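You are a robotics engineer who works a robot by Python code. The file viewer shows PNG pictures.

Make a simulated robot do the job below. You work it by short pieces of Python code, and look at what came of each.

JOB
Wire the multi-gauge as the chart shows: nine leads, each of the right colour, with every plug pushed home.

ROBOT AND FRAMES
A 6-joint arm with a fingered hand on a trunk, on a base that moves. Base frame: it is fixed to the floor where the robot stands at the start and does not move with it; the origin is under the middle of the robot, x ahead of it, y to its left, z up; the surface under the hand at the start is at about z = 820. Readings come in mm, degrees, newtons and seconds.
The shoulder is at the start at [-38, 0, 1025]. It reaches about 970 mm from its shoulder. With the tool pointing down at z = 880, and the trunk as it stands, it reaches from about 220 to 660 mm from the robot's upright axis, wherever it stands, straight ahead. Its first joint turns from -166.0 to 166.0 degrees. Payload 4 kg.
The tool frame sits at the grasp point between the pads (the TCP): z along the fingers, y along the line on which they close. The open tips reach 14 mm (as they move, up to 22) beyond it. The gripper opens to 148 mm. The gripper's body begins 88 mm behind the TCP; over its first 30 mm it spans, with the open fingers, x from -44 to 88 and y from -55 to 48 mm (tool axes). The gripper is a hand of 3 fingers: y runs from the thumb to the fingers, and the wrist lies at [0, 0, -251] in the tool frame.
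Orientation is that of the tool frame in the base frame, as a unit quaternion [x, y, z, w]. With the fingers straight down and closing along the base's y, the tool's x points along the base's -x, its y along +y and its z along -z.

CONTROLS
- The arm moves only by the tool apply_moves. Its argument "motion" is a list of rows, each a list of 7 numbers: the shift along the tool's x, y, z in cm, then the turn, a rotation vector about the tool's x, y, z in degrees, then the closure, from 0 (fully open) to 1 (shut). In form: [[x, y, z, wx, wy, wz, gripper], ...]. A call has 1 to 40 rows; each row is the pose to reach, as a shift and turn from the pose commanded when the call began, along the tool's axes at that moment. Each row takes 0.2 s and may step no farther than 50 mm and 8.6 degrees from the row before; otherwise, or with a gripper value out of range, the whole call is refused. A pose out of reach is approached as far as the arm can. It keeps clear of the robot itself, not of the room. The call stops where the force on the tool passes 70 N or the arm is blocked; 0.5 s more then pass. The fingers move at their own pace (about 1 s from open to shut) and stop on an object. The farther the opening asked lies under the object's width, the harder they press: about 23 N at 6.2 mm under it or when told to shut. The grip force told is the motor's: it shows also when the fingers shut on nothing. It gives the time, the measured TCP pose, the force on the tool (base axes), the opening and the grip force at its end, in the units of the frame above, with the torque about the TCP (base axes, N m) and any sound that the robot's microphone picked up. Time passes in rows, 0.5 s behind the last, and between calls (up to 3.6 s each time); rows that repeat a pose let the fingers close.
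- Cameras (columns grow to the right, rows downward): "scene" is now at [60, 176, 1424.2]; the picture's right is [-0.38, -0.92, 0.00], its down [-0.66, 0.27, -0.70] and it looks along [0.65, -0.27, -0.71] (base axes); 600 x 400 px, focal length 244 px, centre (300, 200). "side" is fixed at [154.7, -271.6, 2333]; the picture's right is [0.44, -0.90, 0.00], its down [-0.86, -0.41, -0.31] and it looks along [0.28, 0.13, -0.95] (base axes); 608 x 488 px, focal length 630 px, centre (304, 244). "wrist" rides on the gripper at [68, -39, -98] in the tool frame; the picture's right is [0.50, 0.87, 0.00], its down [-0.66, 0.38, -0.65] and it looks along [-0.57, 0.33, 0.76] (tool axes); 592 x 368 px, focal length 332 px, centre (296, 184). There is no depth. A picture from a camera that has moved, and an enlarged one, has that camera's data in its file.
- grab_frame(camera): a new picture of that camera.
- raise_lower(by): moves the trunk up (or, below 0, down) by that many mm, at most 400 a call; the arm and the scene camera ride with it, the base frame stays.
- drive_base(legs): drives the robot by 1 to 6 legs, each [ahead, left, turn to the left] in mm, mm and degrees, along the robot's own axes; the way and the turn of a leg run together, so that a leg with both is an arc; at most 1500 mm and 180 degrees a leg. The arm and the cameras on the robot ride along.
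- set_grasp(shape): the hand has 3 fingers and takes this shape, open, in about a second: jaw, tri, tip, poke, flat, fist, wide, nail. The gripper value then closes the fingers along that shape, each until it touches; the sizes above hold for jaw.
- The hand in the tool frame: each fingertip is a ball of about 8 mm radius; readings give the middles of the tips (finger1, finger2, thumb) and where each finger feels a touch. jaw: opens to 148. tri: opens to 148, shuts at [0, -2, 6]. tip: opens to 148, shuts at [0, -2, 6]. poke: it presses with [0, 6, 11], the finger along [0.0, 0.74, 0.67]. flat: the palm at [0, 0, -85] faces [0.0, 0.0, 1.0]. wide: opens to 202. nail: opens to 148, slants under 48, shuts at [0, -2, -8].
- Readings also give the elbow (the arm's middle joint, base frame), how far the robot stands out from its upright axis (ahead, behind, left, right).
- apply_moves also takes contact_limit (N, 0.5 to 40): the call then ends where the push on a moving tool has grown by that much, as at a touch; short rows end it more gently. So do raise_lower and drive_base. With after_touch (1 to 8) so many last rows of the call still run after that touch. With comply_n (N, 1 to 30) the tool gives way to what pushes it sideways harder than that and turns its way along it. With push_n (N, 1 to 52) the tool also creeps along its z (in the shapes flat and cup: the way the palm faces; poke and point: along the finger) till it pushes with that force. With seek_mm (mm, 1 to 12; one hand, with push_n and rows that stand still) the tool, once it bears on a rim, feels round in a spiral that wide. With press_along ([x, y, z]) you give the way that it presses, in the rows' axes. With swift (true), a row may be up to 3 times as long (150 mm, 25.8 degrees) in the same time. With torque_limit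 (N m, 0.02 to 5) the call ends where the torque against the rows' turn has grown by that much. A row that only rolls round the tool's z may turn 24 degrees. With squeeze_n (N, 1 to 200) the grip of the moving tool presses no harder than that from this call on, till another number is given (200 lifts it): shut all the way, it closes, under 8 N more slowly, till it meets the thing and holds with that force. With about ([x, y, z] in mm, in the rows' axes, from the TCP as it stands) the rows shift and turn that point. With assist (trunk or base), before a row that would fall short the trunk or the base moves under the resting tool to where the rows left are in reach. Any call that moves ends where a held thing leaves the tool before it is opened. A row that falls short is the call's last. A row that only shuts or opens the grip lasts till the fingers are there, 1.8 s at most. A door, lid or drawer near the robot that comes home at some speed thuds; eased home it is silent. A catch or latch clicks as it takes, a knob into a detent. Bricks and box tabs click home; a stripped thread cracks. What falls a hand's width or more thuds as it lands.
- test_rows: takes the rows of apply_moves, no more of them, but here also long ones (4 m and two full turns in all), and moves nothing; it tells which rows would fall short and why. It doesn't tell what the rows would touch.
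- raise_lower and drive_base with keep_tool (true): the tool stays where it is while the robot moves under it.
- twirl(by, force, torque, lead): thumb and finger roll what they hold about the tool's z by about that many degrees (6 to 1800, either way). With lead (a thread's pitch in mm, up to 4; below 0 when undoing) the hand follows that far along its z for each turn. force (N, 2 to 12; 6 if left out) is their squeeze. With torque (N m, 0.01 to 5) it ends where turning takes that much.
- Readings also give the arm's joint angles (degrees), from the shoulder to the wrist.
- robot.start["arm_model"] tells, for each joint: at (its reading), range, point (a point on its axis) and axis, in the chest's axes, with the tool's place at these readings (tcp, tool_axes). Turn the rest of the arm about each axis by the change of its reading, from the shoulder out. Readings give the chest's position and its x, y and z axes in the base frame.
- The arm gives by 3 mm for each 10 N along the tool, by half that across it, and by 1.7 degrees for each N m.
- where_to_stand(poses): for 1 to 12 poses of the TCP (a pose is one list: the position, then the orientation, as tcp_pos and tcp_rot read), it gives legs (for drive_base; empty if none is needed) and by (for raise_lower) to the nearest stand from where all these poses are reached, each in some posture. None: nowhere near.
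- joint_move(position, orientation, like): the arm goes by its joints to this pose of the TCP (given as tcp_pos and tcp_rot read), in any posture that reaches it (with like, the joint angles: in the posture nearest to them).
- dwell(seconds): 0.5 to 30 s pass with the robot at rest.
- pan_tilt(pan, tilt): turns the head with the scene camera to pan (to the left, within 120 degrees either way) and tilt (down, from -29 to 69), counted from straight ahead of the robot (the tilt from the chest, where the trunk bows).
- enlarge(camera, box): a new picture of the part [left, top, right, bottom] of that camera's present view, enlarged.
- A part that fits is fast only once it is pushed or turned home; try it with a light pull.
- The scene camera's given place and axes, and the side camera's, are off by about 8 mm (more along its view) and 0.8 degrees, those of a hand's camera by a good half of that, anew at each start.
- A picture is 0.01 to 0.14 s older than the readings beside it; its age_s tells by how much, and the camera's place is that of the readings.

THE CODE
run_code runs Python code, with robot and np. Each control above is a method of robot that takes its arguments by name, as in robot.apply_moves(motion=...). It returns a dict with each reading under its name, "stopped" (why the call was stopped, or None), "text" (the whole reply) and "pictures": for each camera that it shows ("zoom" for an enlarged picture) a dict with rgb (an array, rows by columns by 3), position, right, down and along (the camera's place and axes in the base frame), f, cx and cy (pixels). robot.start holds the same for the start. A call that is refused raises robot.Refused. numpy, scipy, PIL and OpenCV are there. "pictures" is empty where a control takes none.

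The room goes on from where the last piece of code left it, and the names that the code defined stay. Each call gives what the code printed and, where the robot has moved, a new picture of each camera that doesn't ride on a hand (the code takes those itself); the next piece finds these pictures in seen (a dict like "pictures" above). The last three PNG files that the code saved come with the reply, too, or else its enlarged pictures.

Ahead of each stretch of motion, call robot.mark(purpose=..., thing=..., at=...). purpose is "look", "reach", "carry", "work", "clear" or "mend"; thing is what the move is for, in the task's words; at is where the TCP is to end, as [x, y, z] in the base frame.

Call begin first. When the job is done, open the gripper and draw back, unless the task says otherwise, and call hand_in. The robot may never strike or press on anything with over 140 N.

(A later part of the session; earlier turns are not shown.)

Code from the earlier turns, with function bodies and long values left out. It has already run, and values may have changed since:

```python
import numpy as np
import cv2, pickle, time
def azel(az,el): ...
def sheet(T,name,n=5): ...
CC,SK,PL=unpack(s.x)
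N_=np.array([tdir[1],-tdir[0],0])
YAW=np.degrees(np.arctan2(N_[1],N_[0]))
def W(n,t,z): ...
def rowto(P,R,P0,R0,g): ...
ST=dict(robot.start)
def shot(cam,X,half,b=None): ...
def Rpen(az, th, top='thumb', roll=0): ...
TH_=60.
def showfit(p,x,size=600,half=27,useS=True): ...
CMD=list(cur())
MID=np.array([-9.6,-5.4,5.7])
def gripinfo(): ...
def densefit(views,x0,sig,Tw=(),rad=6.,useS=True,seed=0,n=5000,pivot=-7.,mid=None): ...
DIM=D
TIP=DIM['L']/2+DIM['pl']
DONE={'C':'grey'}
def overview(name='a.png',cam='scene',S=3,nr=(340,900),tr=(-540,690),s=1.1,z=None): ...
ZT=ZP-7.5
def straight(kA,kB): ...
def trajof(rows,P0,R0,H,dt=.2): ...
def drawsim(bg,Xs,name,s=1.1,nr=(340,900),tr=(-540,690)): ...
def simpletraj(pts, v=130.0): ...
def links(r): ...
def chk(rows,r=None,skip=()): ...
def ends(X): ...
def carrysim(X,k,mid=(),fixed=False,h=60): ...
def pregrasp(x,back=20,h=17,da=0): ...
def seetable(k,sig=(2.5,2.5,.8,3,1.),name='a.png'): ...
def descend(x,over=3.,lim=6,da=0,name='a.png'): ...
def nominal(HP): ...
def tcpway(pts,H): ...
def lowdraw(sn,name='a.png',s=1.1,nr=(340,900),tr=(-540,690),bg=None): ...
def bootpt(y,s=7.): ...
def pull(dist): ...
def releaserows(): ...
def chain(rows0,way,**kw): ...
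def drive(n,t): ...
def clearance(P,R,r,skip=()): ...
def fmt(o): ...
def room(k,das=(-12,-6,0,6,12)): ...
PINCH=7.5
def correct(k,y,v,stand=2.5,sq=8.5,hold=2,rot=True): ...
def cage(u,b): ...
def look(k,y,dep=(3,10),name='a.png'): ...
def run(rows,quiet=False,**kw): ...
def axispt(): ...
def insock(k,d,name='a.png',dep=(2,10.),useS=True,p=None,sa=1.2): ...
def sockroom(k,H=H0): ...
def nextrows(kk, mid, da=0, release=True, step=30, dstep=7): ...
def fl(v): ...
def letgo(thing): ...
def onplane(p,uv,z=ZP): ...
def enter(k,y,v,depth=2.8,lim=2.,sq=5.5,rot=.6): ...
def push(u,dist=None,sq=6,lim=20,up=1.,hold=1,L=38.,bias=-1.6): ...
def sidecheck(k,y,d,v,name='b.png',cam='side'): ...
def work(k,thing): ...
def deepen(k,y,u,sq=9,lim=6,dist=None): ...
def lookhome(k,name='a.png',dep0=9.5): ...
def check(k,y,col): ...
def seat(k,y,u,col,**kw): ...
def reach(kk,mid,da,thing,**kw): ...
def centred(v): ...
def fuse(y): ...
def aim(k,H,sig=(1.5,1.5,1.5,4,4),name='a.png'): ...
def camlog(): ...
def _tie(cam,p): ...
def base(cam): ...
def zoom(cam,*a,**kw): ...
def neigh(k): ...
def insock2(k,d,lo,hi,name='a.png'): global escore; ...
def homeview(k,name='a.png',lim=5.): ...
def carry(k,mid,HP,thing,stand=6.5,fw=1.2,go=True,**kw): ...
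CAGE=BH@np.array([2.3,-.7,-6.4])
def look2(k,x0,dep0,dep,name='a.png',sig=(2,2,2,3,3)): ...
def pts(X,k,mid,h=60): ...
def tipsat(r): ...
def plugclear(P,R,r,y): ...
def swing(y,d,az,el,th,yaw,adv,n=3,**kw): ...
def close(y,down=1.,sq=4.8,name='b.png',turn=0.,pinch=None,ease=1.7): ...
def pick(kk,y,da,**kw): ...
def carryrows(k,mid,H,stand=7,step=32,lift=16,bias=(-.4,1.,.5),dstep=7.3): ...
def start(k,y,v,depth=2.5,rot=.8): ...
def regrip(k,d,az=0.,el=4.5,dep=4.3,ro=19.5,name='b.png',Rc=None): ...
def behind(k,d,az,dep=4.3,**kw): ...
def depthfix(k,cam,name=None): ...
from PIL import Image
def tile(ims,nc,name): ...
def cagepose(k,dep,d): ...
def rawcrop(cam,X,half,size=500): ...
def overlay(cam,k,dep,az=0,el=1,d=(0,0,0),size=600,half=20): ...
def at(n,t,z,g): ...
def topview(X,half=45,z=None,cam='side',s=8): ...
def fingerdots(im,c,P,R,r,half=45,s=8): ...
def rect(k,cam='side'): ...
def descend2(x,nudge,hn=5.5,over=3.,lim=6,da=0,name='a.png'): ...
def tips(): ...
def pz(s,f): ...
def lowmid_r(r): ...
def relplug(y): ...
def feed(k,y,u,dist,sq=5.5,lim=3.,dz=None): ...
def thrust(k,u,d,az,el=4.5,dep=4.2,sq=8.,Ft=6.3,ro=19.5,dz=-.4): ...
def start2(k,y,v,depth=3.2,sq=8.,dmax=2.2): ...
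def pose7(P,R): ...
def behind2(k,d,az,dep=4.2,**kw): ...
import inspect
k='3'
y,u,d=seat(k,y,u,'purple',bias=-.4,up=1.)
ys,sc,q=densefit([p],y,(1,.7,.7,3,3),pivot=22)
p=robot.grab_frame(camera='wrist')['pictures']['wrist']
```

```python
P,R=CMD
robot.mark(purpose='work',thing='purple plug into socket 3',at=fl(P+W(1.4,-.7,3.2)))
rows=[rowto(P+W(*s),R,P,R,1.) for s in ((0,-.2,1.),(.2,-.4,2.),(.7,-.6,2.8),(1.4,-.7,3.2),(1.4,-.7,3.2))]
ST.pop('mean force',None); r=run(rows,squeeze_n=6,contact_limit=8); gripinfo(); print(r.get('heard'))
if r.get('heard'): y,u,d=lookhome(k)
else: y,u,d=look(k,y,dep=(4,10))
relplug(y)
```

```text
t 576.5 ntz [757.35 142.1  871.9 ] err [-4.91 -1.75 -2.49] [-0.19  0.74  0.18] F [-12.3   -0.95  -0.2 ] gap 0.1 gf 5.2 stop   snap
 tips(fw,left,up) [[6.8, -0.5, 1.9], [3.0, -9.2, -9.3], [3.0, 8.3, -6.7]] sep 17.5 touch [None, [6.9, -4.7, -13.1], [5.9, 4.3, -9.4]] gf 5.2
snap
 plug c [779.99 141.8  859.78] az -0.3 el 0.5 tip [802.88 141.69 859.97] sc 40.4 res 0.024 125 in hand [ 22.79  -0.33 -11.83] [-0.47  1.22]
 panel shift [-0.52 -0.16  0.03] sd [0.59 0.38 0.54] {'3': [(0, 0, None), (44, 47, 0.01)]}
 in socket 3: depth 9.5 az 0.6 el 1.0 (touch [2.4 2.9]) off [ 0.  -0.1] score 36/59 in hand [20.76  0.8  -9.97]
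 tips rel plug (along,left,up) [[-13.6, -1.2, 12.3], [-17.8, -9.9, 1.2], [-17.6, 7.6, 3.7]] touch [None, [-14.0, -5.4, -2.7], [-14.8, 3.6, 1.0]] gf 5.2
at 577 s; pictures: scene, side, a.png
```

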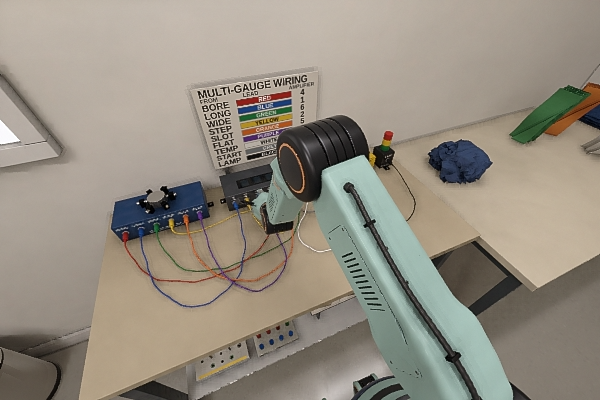

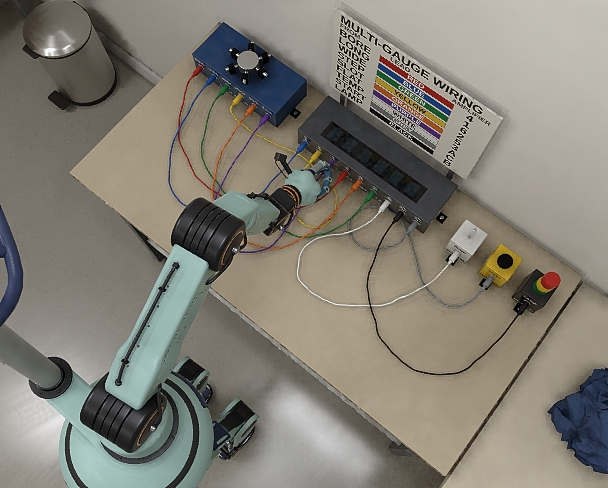

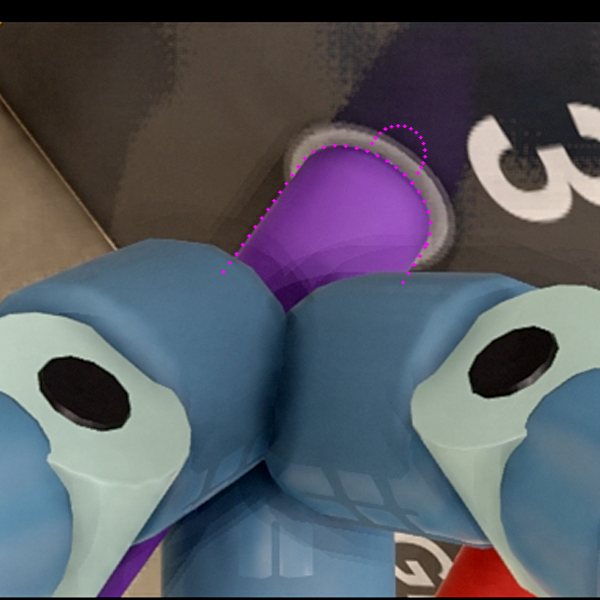

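```python
y,u,d=check(k,y,'purple'); gripinfo(); relplug(y); print(len(DONE))
```

```text
t 577.9 ntz [752.87 143.75 872.  ] err [ 0.09 -0.1  -1.19] [-0.12  0.07  0.28] F [ 1.21 -0.34  0.8 ] gap 0.1 gf 3.4 stop   
 pull mean F [1.28 0.54 1.2 ]
 plug c [778.06 143.81 861.65] az -3.1 el -3.3 tip [800.88 142.56 860.32] sc 48.8 res 0.053 143 in hand [ 25.2   -0.04 -10.32] [-3.4  -3.25]
 panel shift [-0.97  0.75  0.53] sd [0.64 0.41 0.55] {'3': [(0, 0, None), (38, 49, 0.03)]}
 in socket 3: depth 8.8 az -1.1 el -0.3 (touch [0. 2.]) off [ 0.08 -0.13] score 42/64 in hand [23.93  0.48 -9.53]
{'C': 'grey', '2': 'yellow', 'STEP': 'yellow', 'WIDE': 'green', 'BORE': 'red', '4': 'red', '6': 'green', 'START': 'grey', 'TEMP': 'white', 'A': 'white', 'LAMP': 'black', 'B': 'black', 'LONG': 'blue', '1': 'blue', 'SLOT': 'orange', '5': 'orange', 'FLAT': 'purple', '3': 'purple'}
 tips(fw,left,up) [[7.7, -0.4, 2.5], [2.5, -7.4, -7.0], [3.4, 6.9, -6.2]] sep 14.3 touch [] gf 3.4
 tips rel plug (along,left,up) [[-16.3, -1.3, 12.0], [-21.2, -8.4, 2.4], [-20.7, 5.9, 3.3]] touch [] gf 3.4
18
at 578 s; pictures: scene, side, b.png
```

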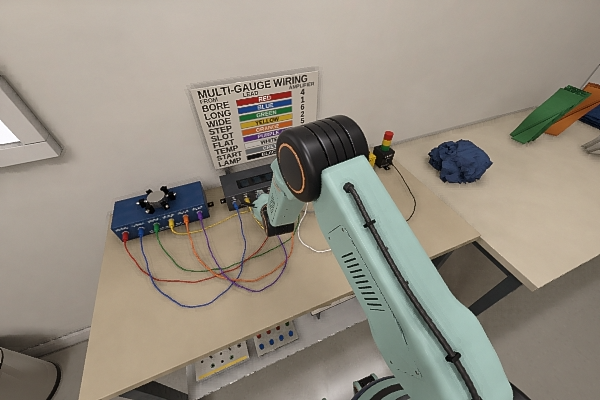

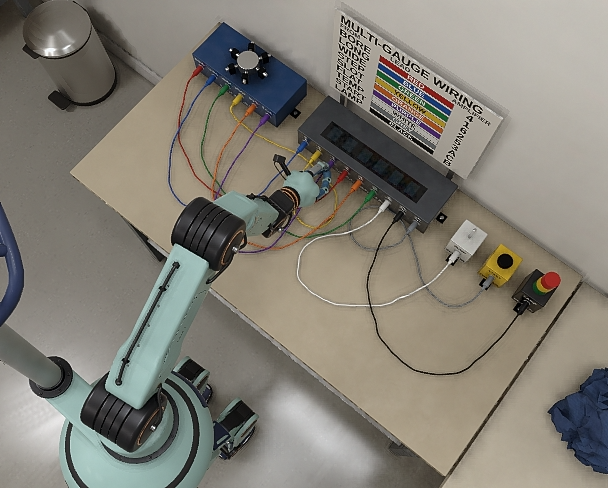

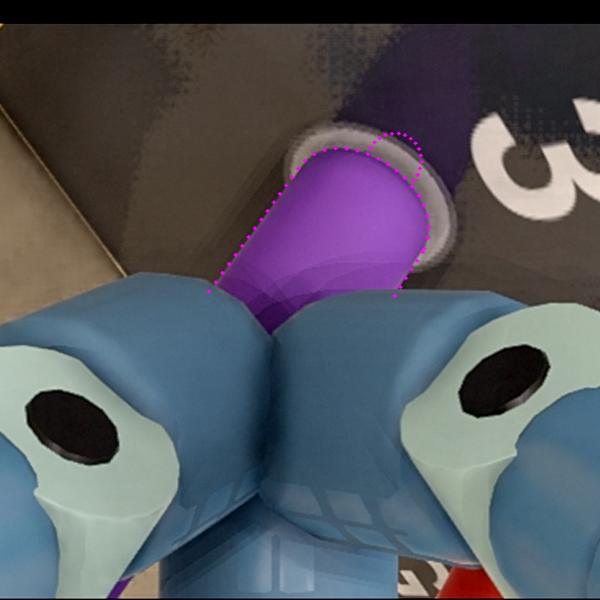

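```python
P,R=CMD; Pe=W(610,150,ZT+190); Re=Rpen(YAW,TH_,'f1')
rows=chain(releaserows(),[(W(715,145,ZT+120),Re),(Pe,Re)],step=40,dstep=7,g=0.,gspan=(.25,1.))
print(np.round(rows,2)); chk(rows)
```

```text
[[  0.06   0.04   0.13   0.     0.     0.     0.93]
 [  0.19   0.11  -0.01   0.     0.     0.     0.87]
 [  0.77   0.44  -0.86   0.     0.     0.     0.84]
 [  1.6    0.93  -1.99   0.     0.     0.     0.82]
 [  2.17   1.22  -3.12  -0.    -0.     0.     0.82]
 [  3.15   1.73  -5.45  -0.    -0.    -0.     0.78]
 [  4.05   2.12  -9.     0.    -0.     0.     0.62]
 [  4.57   2.27 -12.65   0.    -0.     0.     0.47]
 [  4.7    2.16 -16.34   0.    -0.     0.     0.31]
 [  4.56   1.96 -18.54   0.    -0.     0.     0.16]
 [  4.47   1.87 -19.26   0.    -0.     0.     0.  ]]
11 rows; clearance {'plug2': (12.1, 44, 1), 'plug4': (9.2, 25, 1), 'plug3': (0.1, 21, 0), 'table': (32.3, 27, 0), 'amp': (14.5, 0, 1)} | every row is in reach
at 578 s; pictures: scene, side
```

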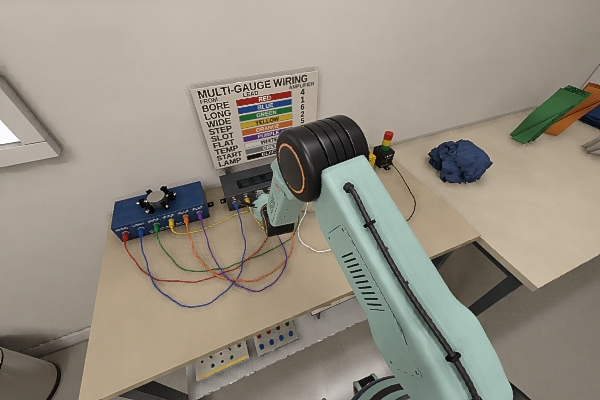

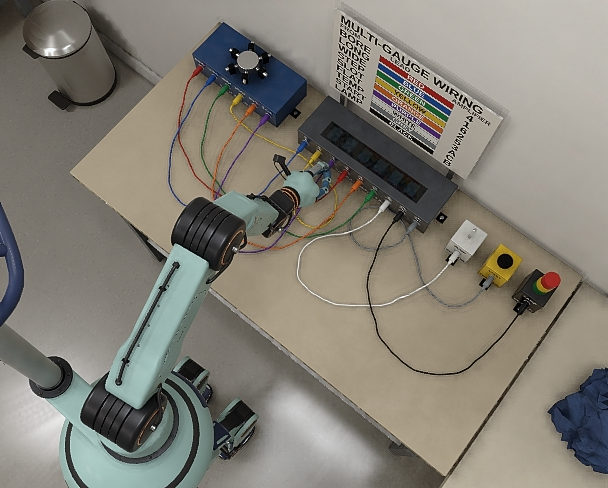

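```python
order=['BORE','LONG','WIDE','STEP','SLOT','FLAT','1','2','3','4','5','6','A','B','C','TEMP','START','LAMP']
T=[]
for kx in order:
    im=rawcrop('side',SK[kx]-N_*10,26,260).copy(); cv2.putText(im,kx,(5,20),0,.6,(0,255,0),2); T.append(im)
sheet(T,'a.png',6)
```

```text
at 578 s; pictures: a.png
```

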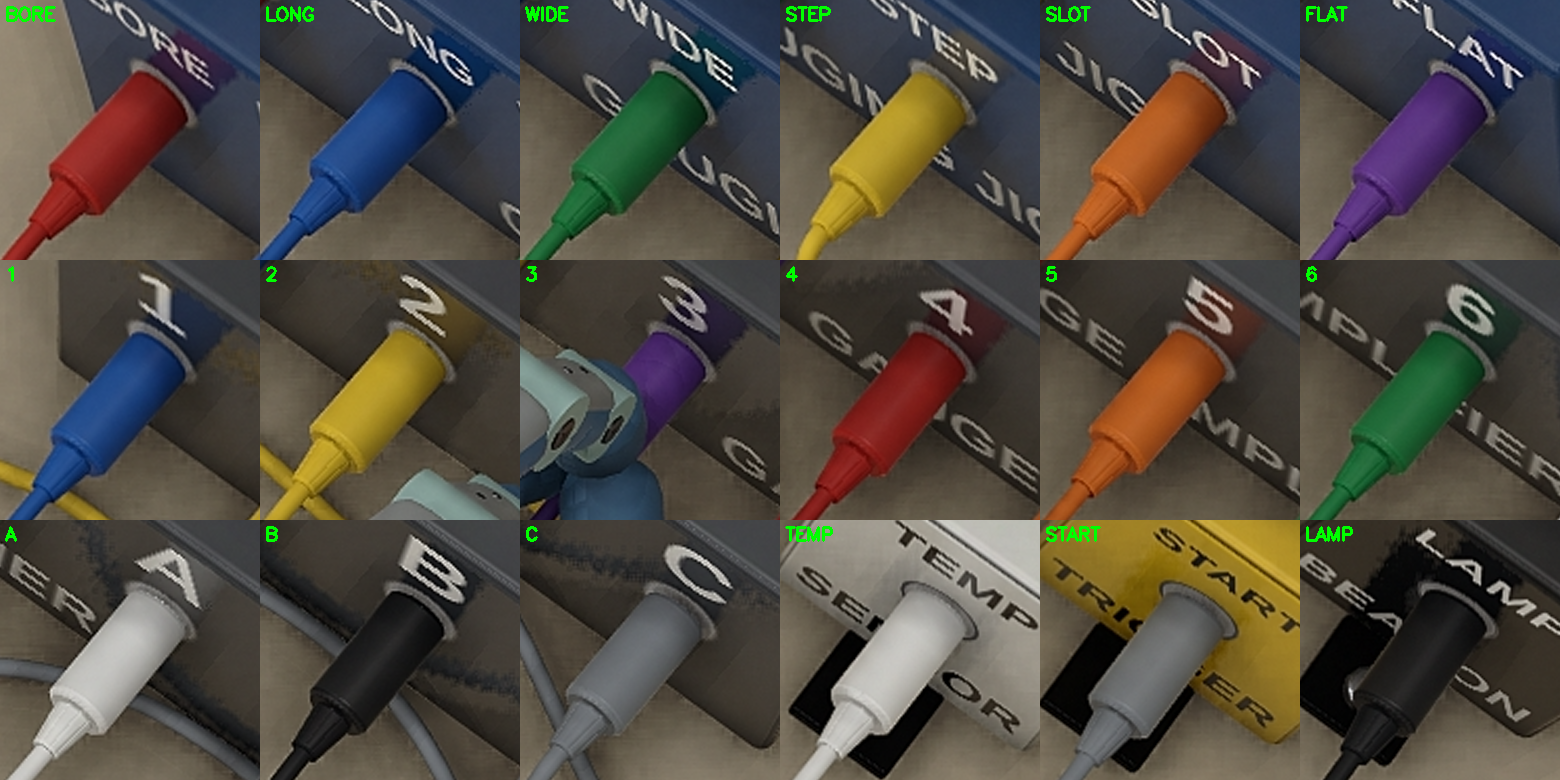

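```python
robot.mark(purpose='clear',thing='purple plug at socket 3',at=fl(Pe))
r=run(rows); print(r.get('heard'), r['text'][:900])
T=[]
for kx in order:
    im=rawcrop('side',SK[kx]-N_*10,26,260).copy(); cv2.putText(im,kx,(5,20),0,.6,(0,255,0),2); T.append(im)
sheet(T,'b.png',6)
overview(cam='side',S=3,nr=(340,1000),tr=(-540,690),s=1.15)
```

```text
t 580.6 ntz [ 610.7   148.84 1011.4 ] err [ 0.7  -1.16  0.23] [-0.12  0.07  0.28] F [ 0.14 -0.17  1.  ] gap 134.2 gf 0.2 stop   
None time_s: 580.6
tcp_pos: [628.5, 9.7, 1011.4]
tcp_rot: [0.856, 0.132, 0.465, 0.182]
wrist_force: [0.1, -0.2, 1.0]
moment: [0.0, -0.01, -0.01]
finger_gap: 134.2
gripper_force: 0.2
shape: jaw
fingertips: [[68.1, 39.0, 7.6], [-67.1, 39.3, 7.0], [-0.6, -79.9, 7.1]]
joint angles: [-13.4, 18.2, 0.0, 133.6, 19.1, -40.4, 50.1]
elbow: [258.5, 44.9, 1449.2]
joints allow a turn about the tool's z of: [120.0, -220.0]
trunk travel left (down, up): [-275.0, 42.0]
robot x, y, heading: [86.2, 49.8, -12.5]
stands out: [593.0, 278.0, 358.0, 260.0]
chest position: [33.0, 61.7, 1128.9]
chest axes: [[0.9664, -0.22, -0.1326], [0.222, 0.975, 0.0], [0.1293, -0.0294, 0.9912]]
head pan, tilt: [-22.6, 45.3]
at 581 s; pictures: scene, side, b.png, a.png
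```

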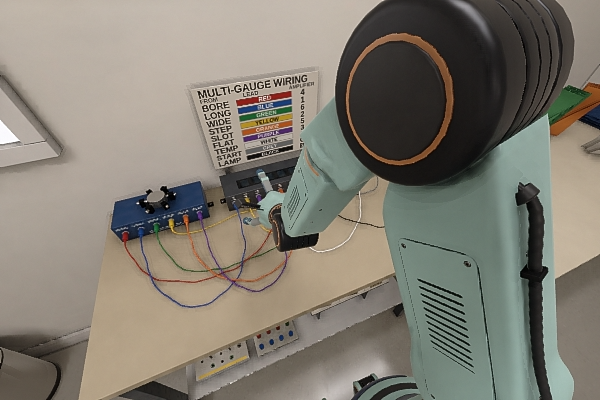

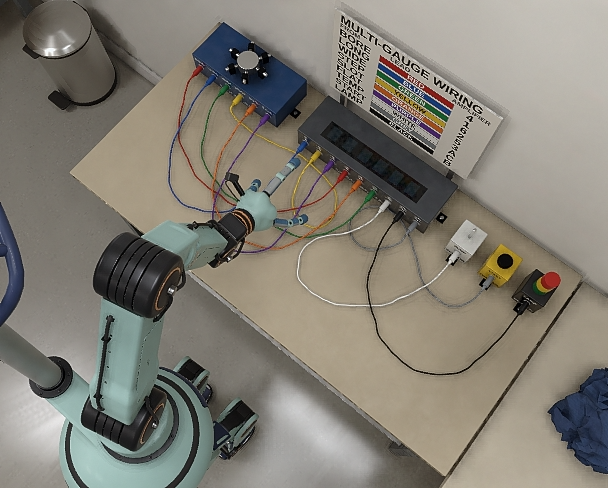

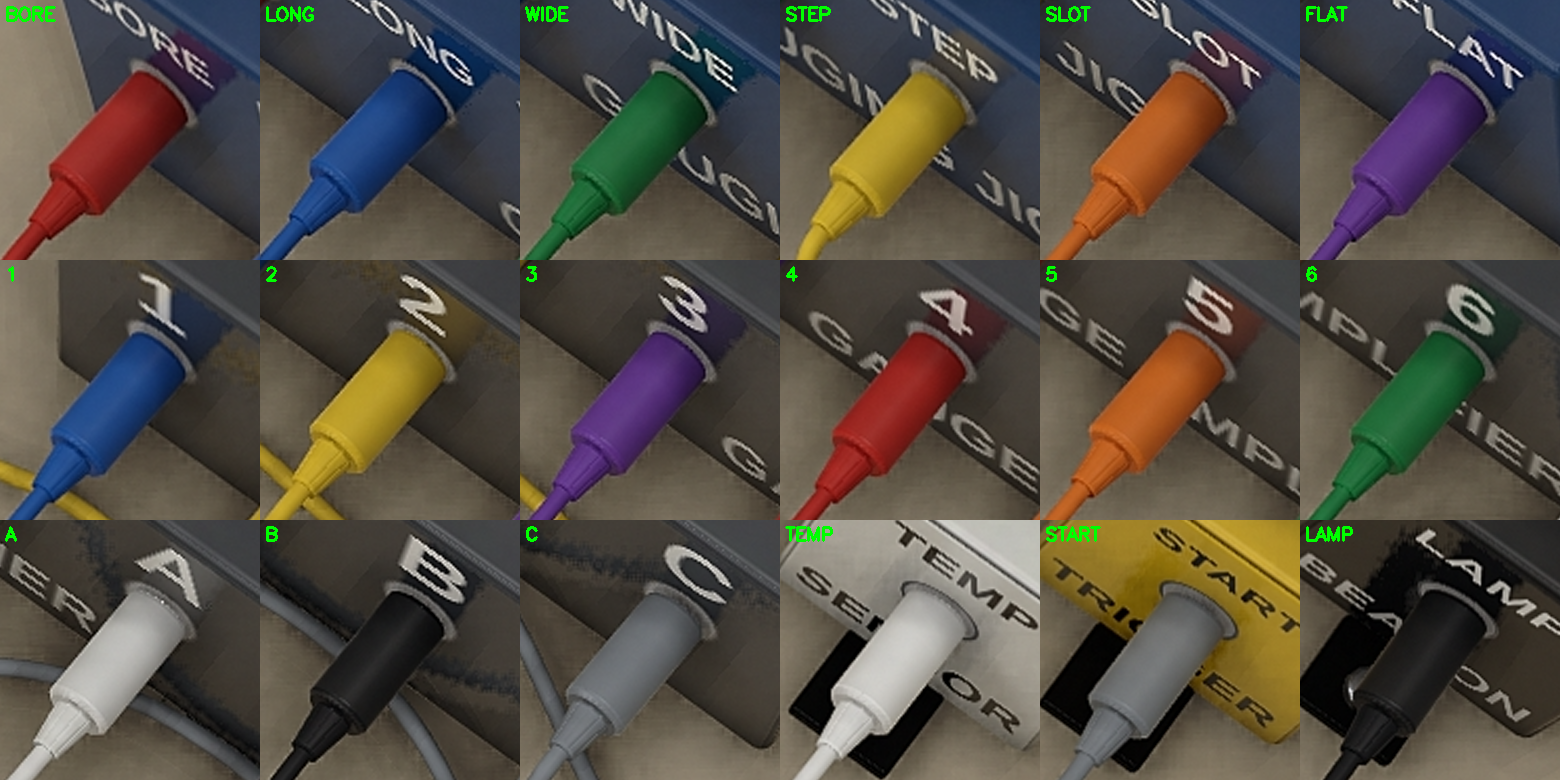

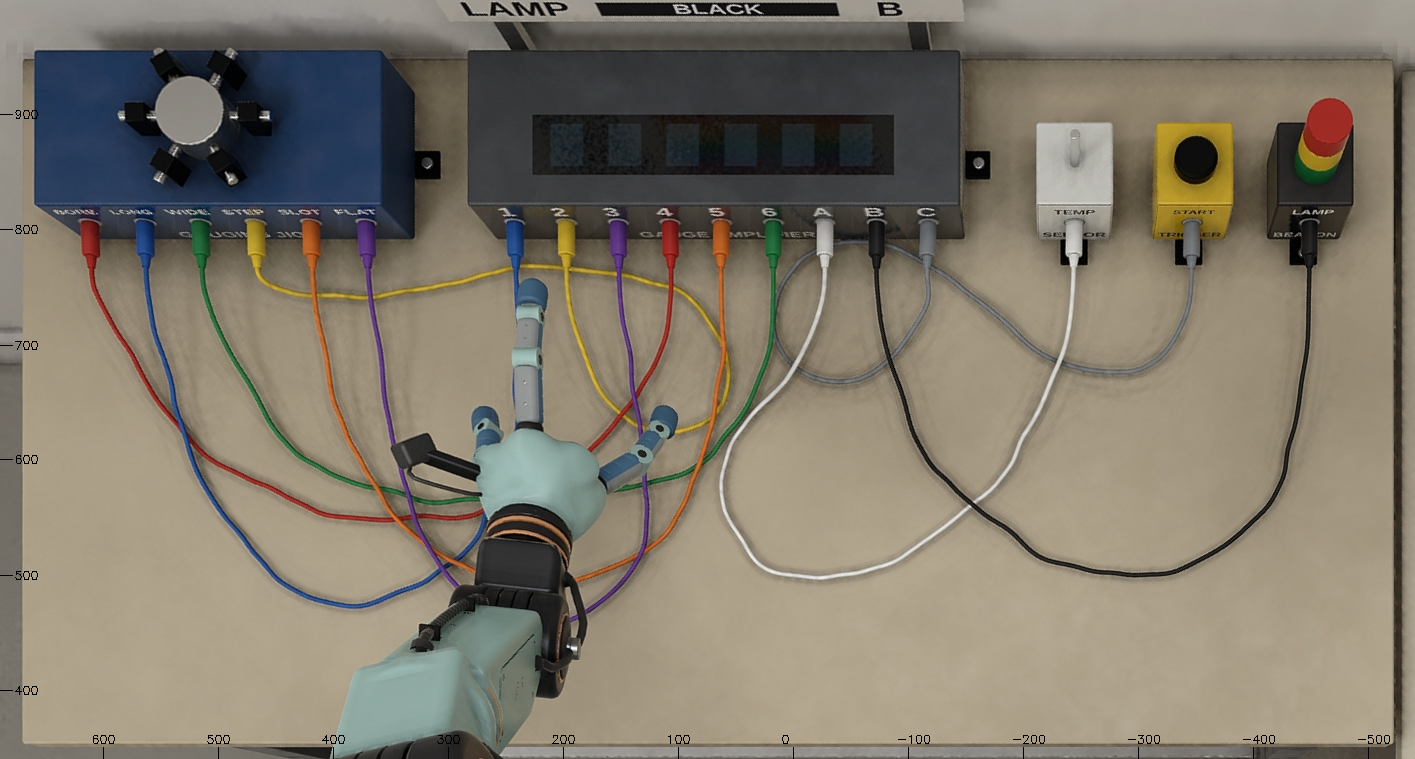

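```python
for kx in order:
    try: depthfix(kx,'side')
    except Exception as e: print(kx,e)
z=robot.enlarge(camera='side',box=[325,0,510,185])['pictures']['zoom']['rgb']
Image.fromarray(z).rotate(26,resample=Image.BICUBIC).save('a.png')
tile([cv2.resize(rect(kx),(476,210)) for kx in order],3,'b.png')
```

```text
BORE side ring beyond face [0.05 0.15 0.  ] face [-0.37 -0.25  0.23] az 0.8 el 1.6 n 29 48 sc 133.3
LONG side ring beyond face [-0.16  0.19  0.  ] face [ 0.43 -0.17  0.26] az -0.9 el 2.3 n 38 49 sc 130.2
WIDE side ring beyond face [ 0.05 -0.04  0.  ] face [-0.29 -0.05  0.23] az 1.4 el 0.8 n 37 49 sc 122.5
STEP side ring beyond face [ 0.08 -0.13  0.  ] face [-0.21  0.08  0.21] az 1.2 el 2.5 n 33 48 sc 117.1
SLOT side ring beyond face [0.06 0.72 0.  ] face [ 0.16 -0.57  0.23] az -0.4 el 3.0 n 36 47 sc 127.9
FLAT side ring beyond face [ 0.11 -0.07  0.  ] face [-0.33  0.01  0.19] az 1.8 el 1.4 n 35 48 sc 120.2
1 side ring beyond face [ 0.26 -0.04  0.  ] face [-0.61 -0.02  0.25] az 1.0 el 1.6 n 31 49 sc 125.7
2 side ring beyond face [ 0.31 -0.39  0.  ] face [-0.15  0.45  0.23] az 0.9 el 0.4 n 27 48 sc 121.4
3 side ring beyond face [ 0.39 -0.38  0.  ] face [-0.51  0.33  0.24] az 1.3 el 1.3 n 34 48 sc 122.4
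4 side ring beyond face [0.13 0.25 0.  ] face [-0.14 -0.34  0.21] az 0.1 el 2.6 n 30 50 sc 122.4
5 side ring beyond face [-0.07 -0.4   0.  ] face [0.1  0.32 0.25] az -0.6 el 1.7 n 36 48 sc 128.6
6 side ring beyond face [0.07 0.13 0.  ] face [0.08 0.05 0.26] az -0.7 el 2.9 n 30 48 sc 127.8
A side ring beyond face [ 0.23 -0.02  0.  ] face [-0.09  0.14  0.25] az -0.6 el 2.1 n 29 45 sc 131.7
B side ring beyond face [ 0.41 -0.39  0.  ] face [-0.63  0.25  0.17] az -0.1 el 1.5 n 35 48 sc 130.0
C side ring beyond face [-1.17 -0.39  0.  ] face [1.36 0.32 0.25] az -1.5 el 1.1 n 29 40 sc 98.0
TEMP side ring beyond face [-0.93 -0.01  0.  ] face [ 0.53 -0.02  0.25] az -0.8 el 2.4 n 16 29 sc 131.8
START side ring beyond face [ 1.37 -0.04  0.  ] face [-1.44 -0.01  0.23] az -0.6 el 1.1 n 30 38 sc 129.4
LAMP side ring beyond face [-0.6  -0.92  0.  ] face [1.03 1.21 0.27] az 2.8 el 4.5 n 35 42 sc 117.1
at 581 s; pictures: a.png, b.png
```

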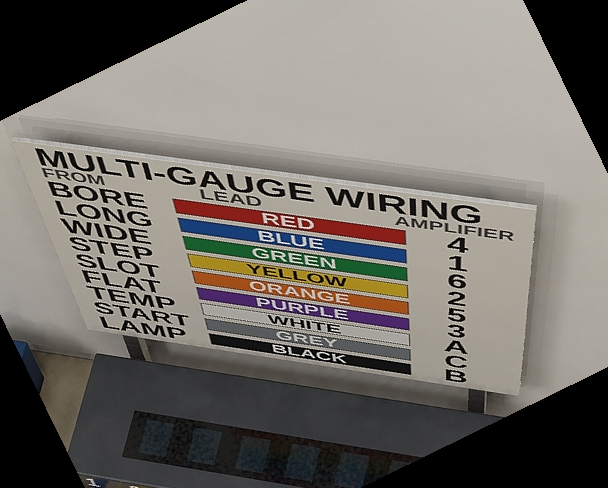

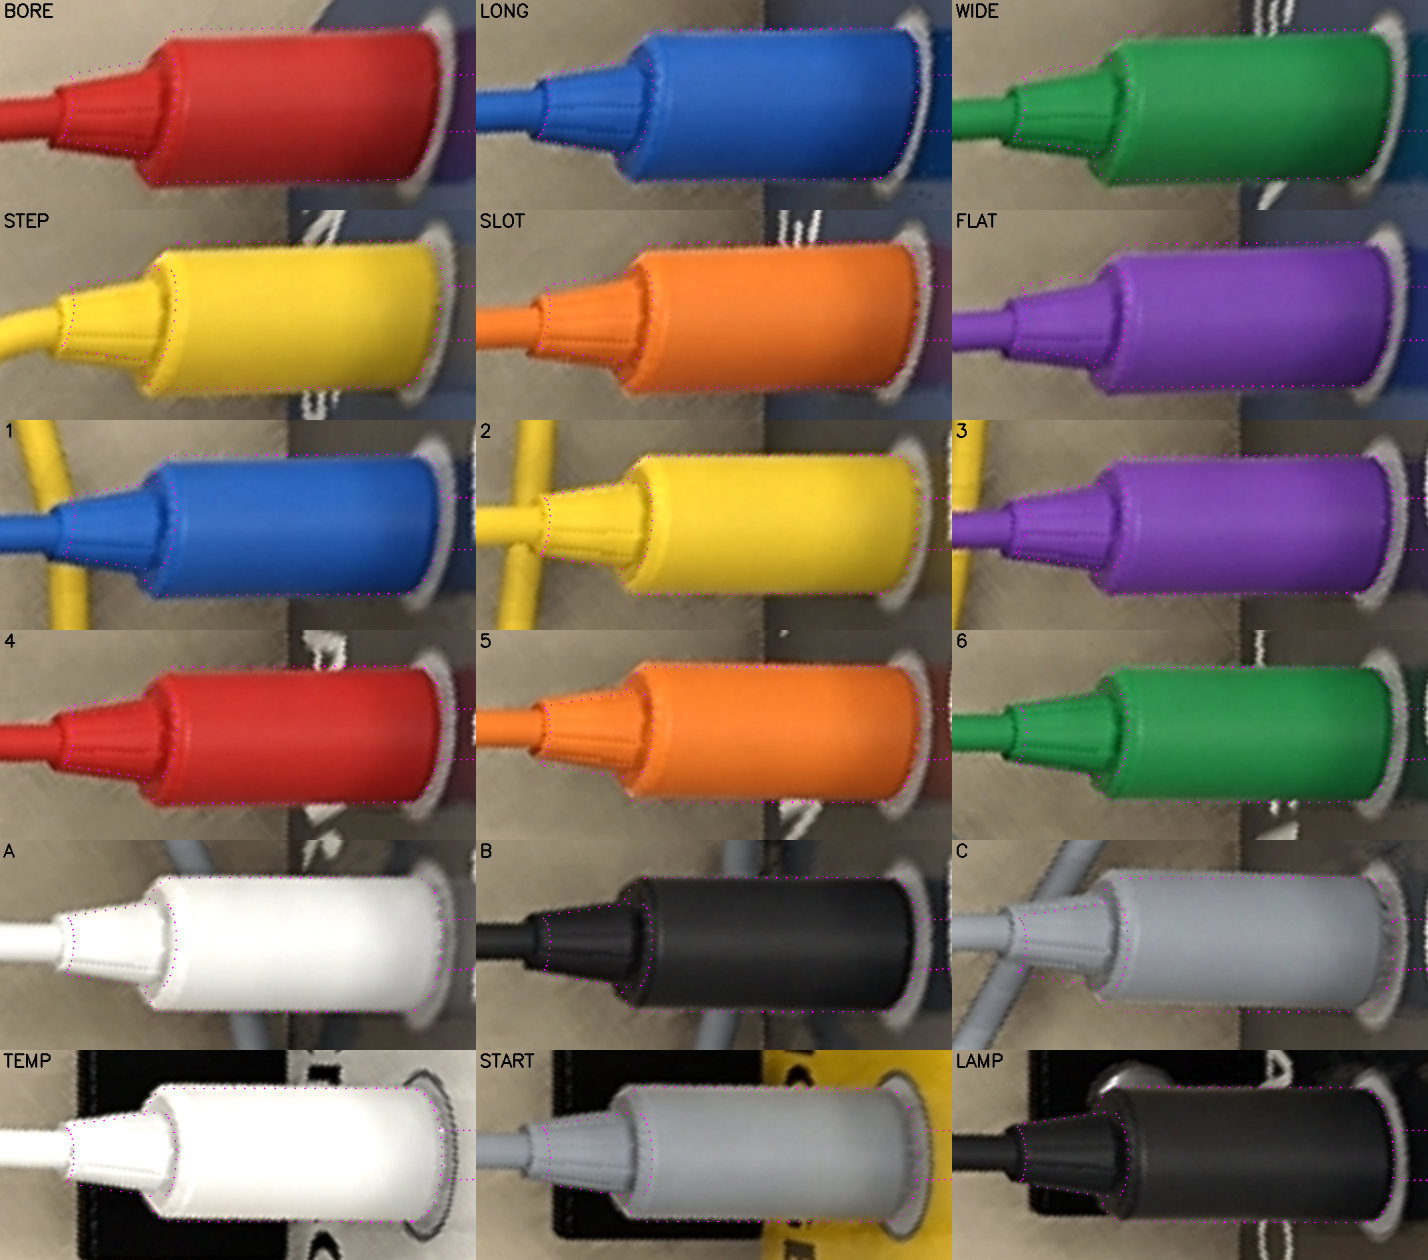

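Request:
hand_in()

```text
Handed in.
```

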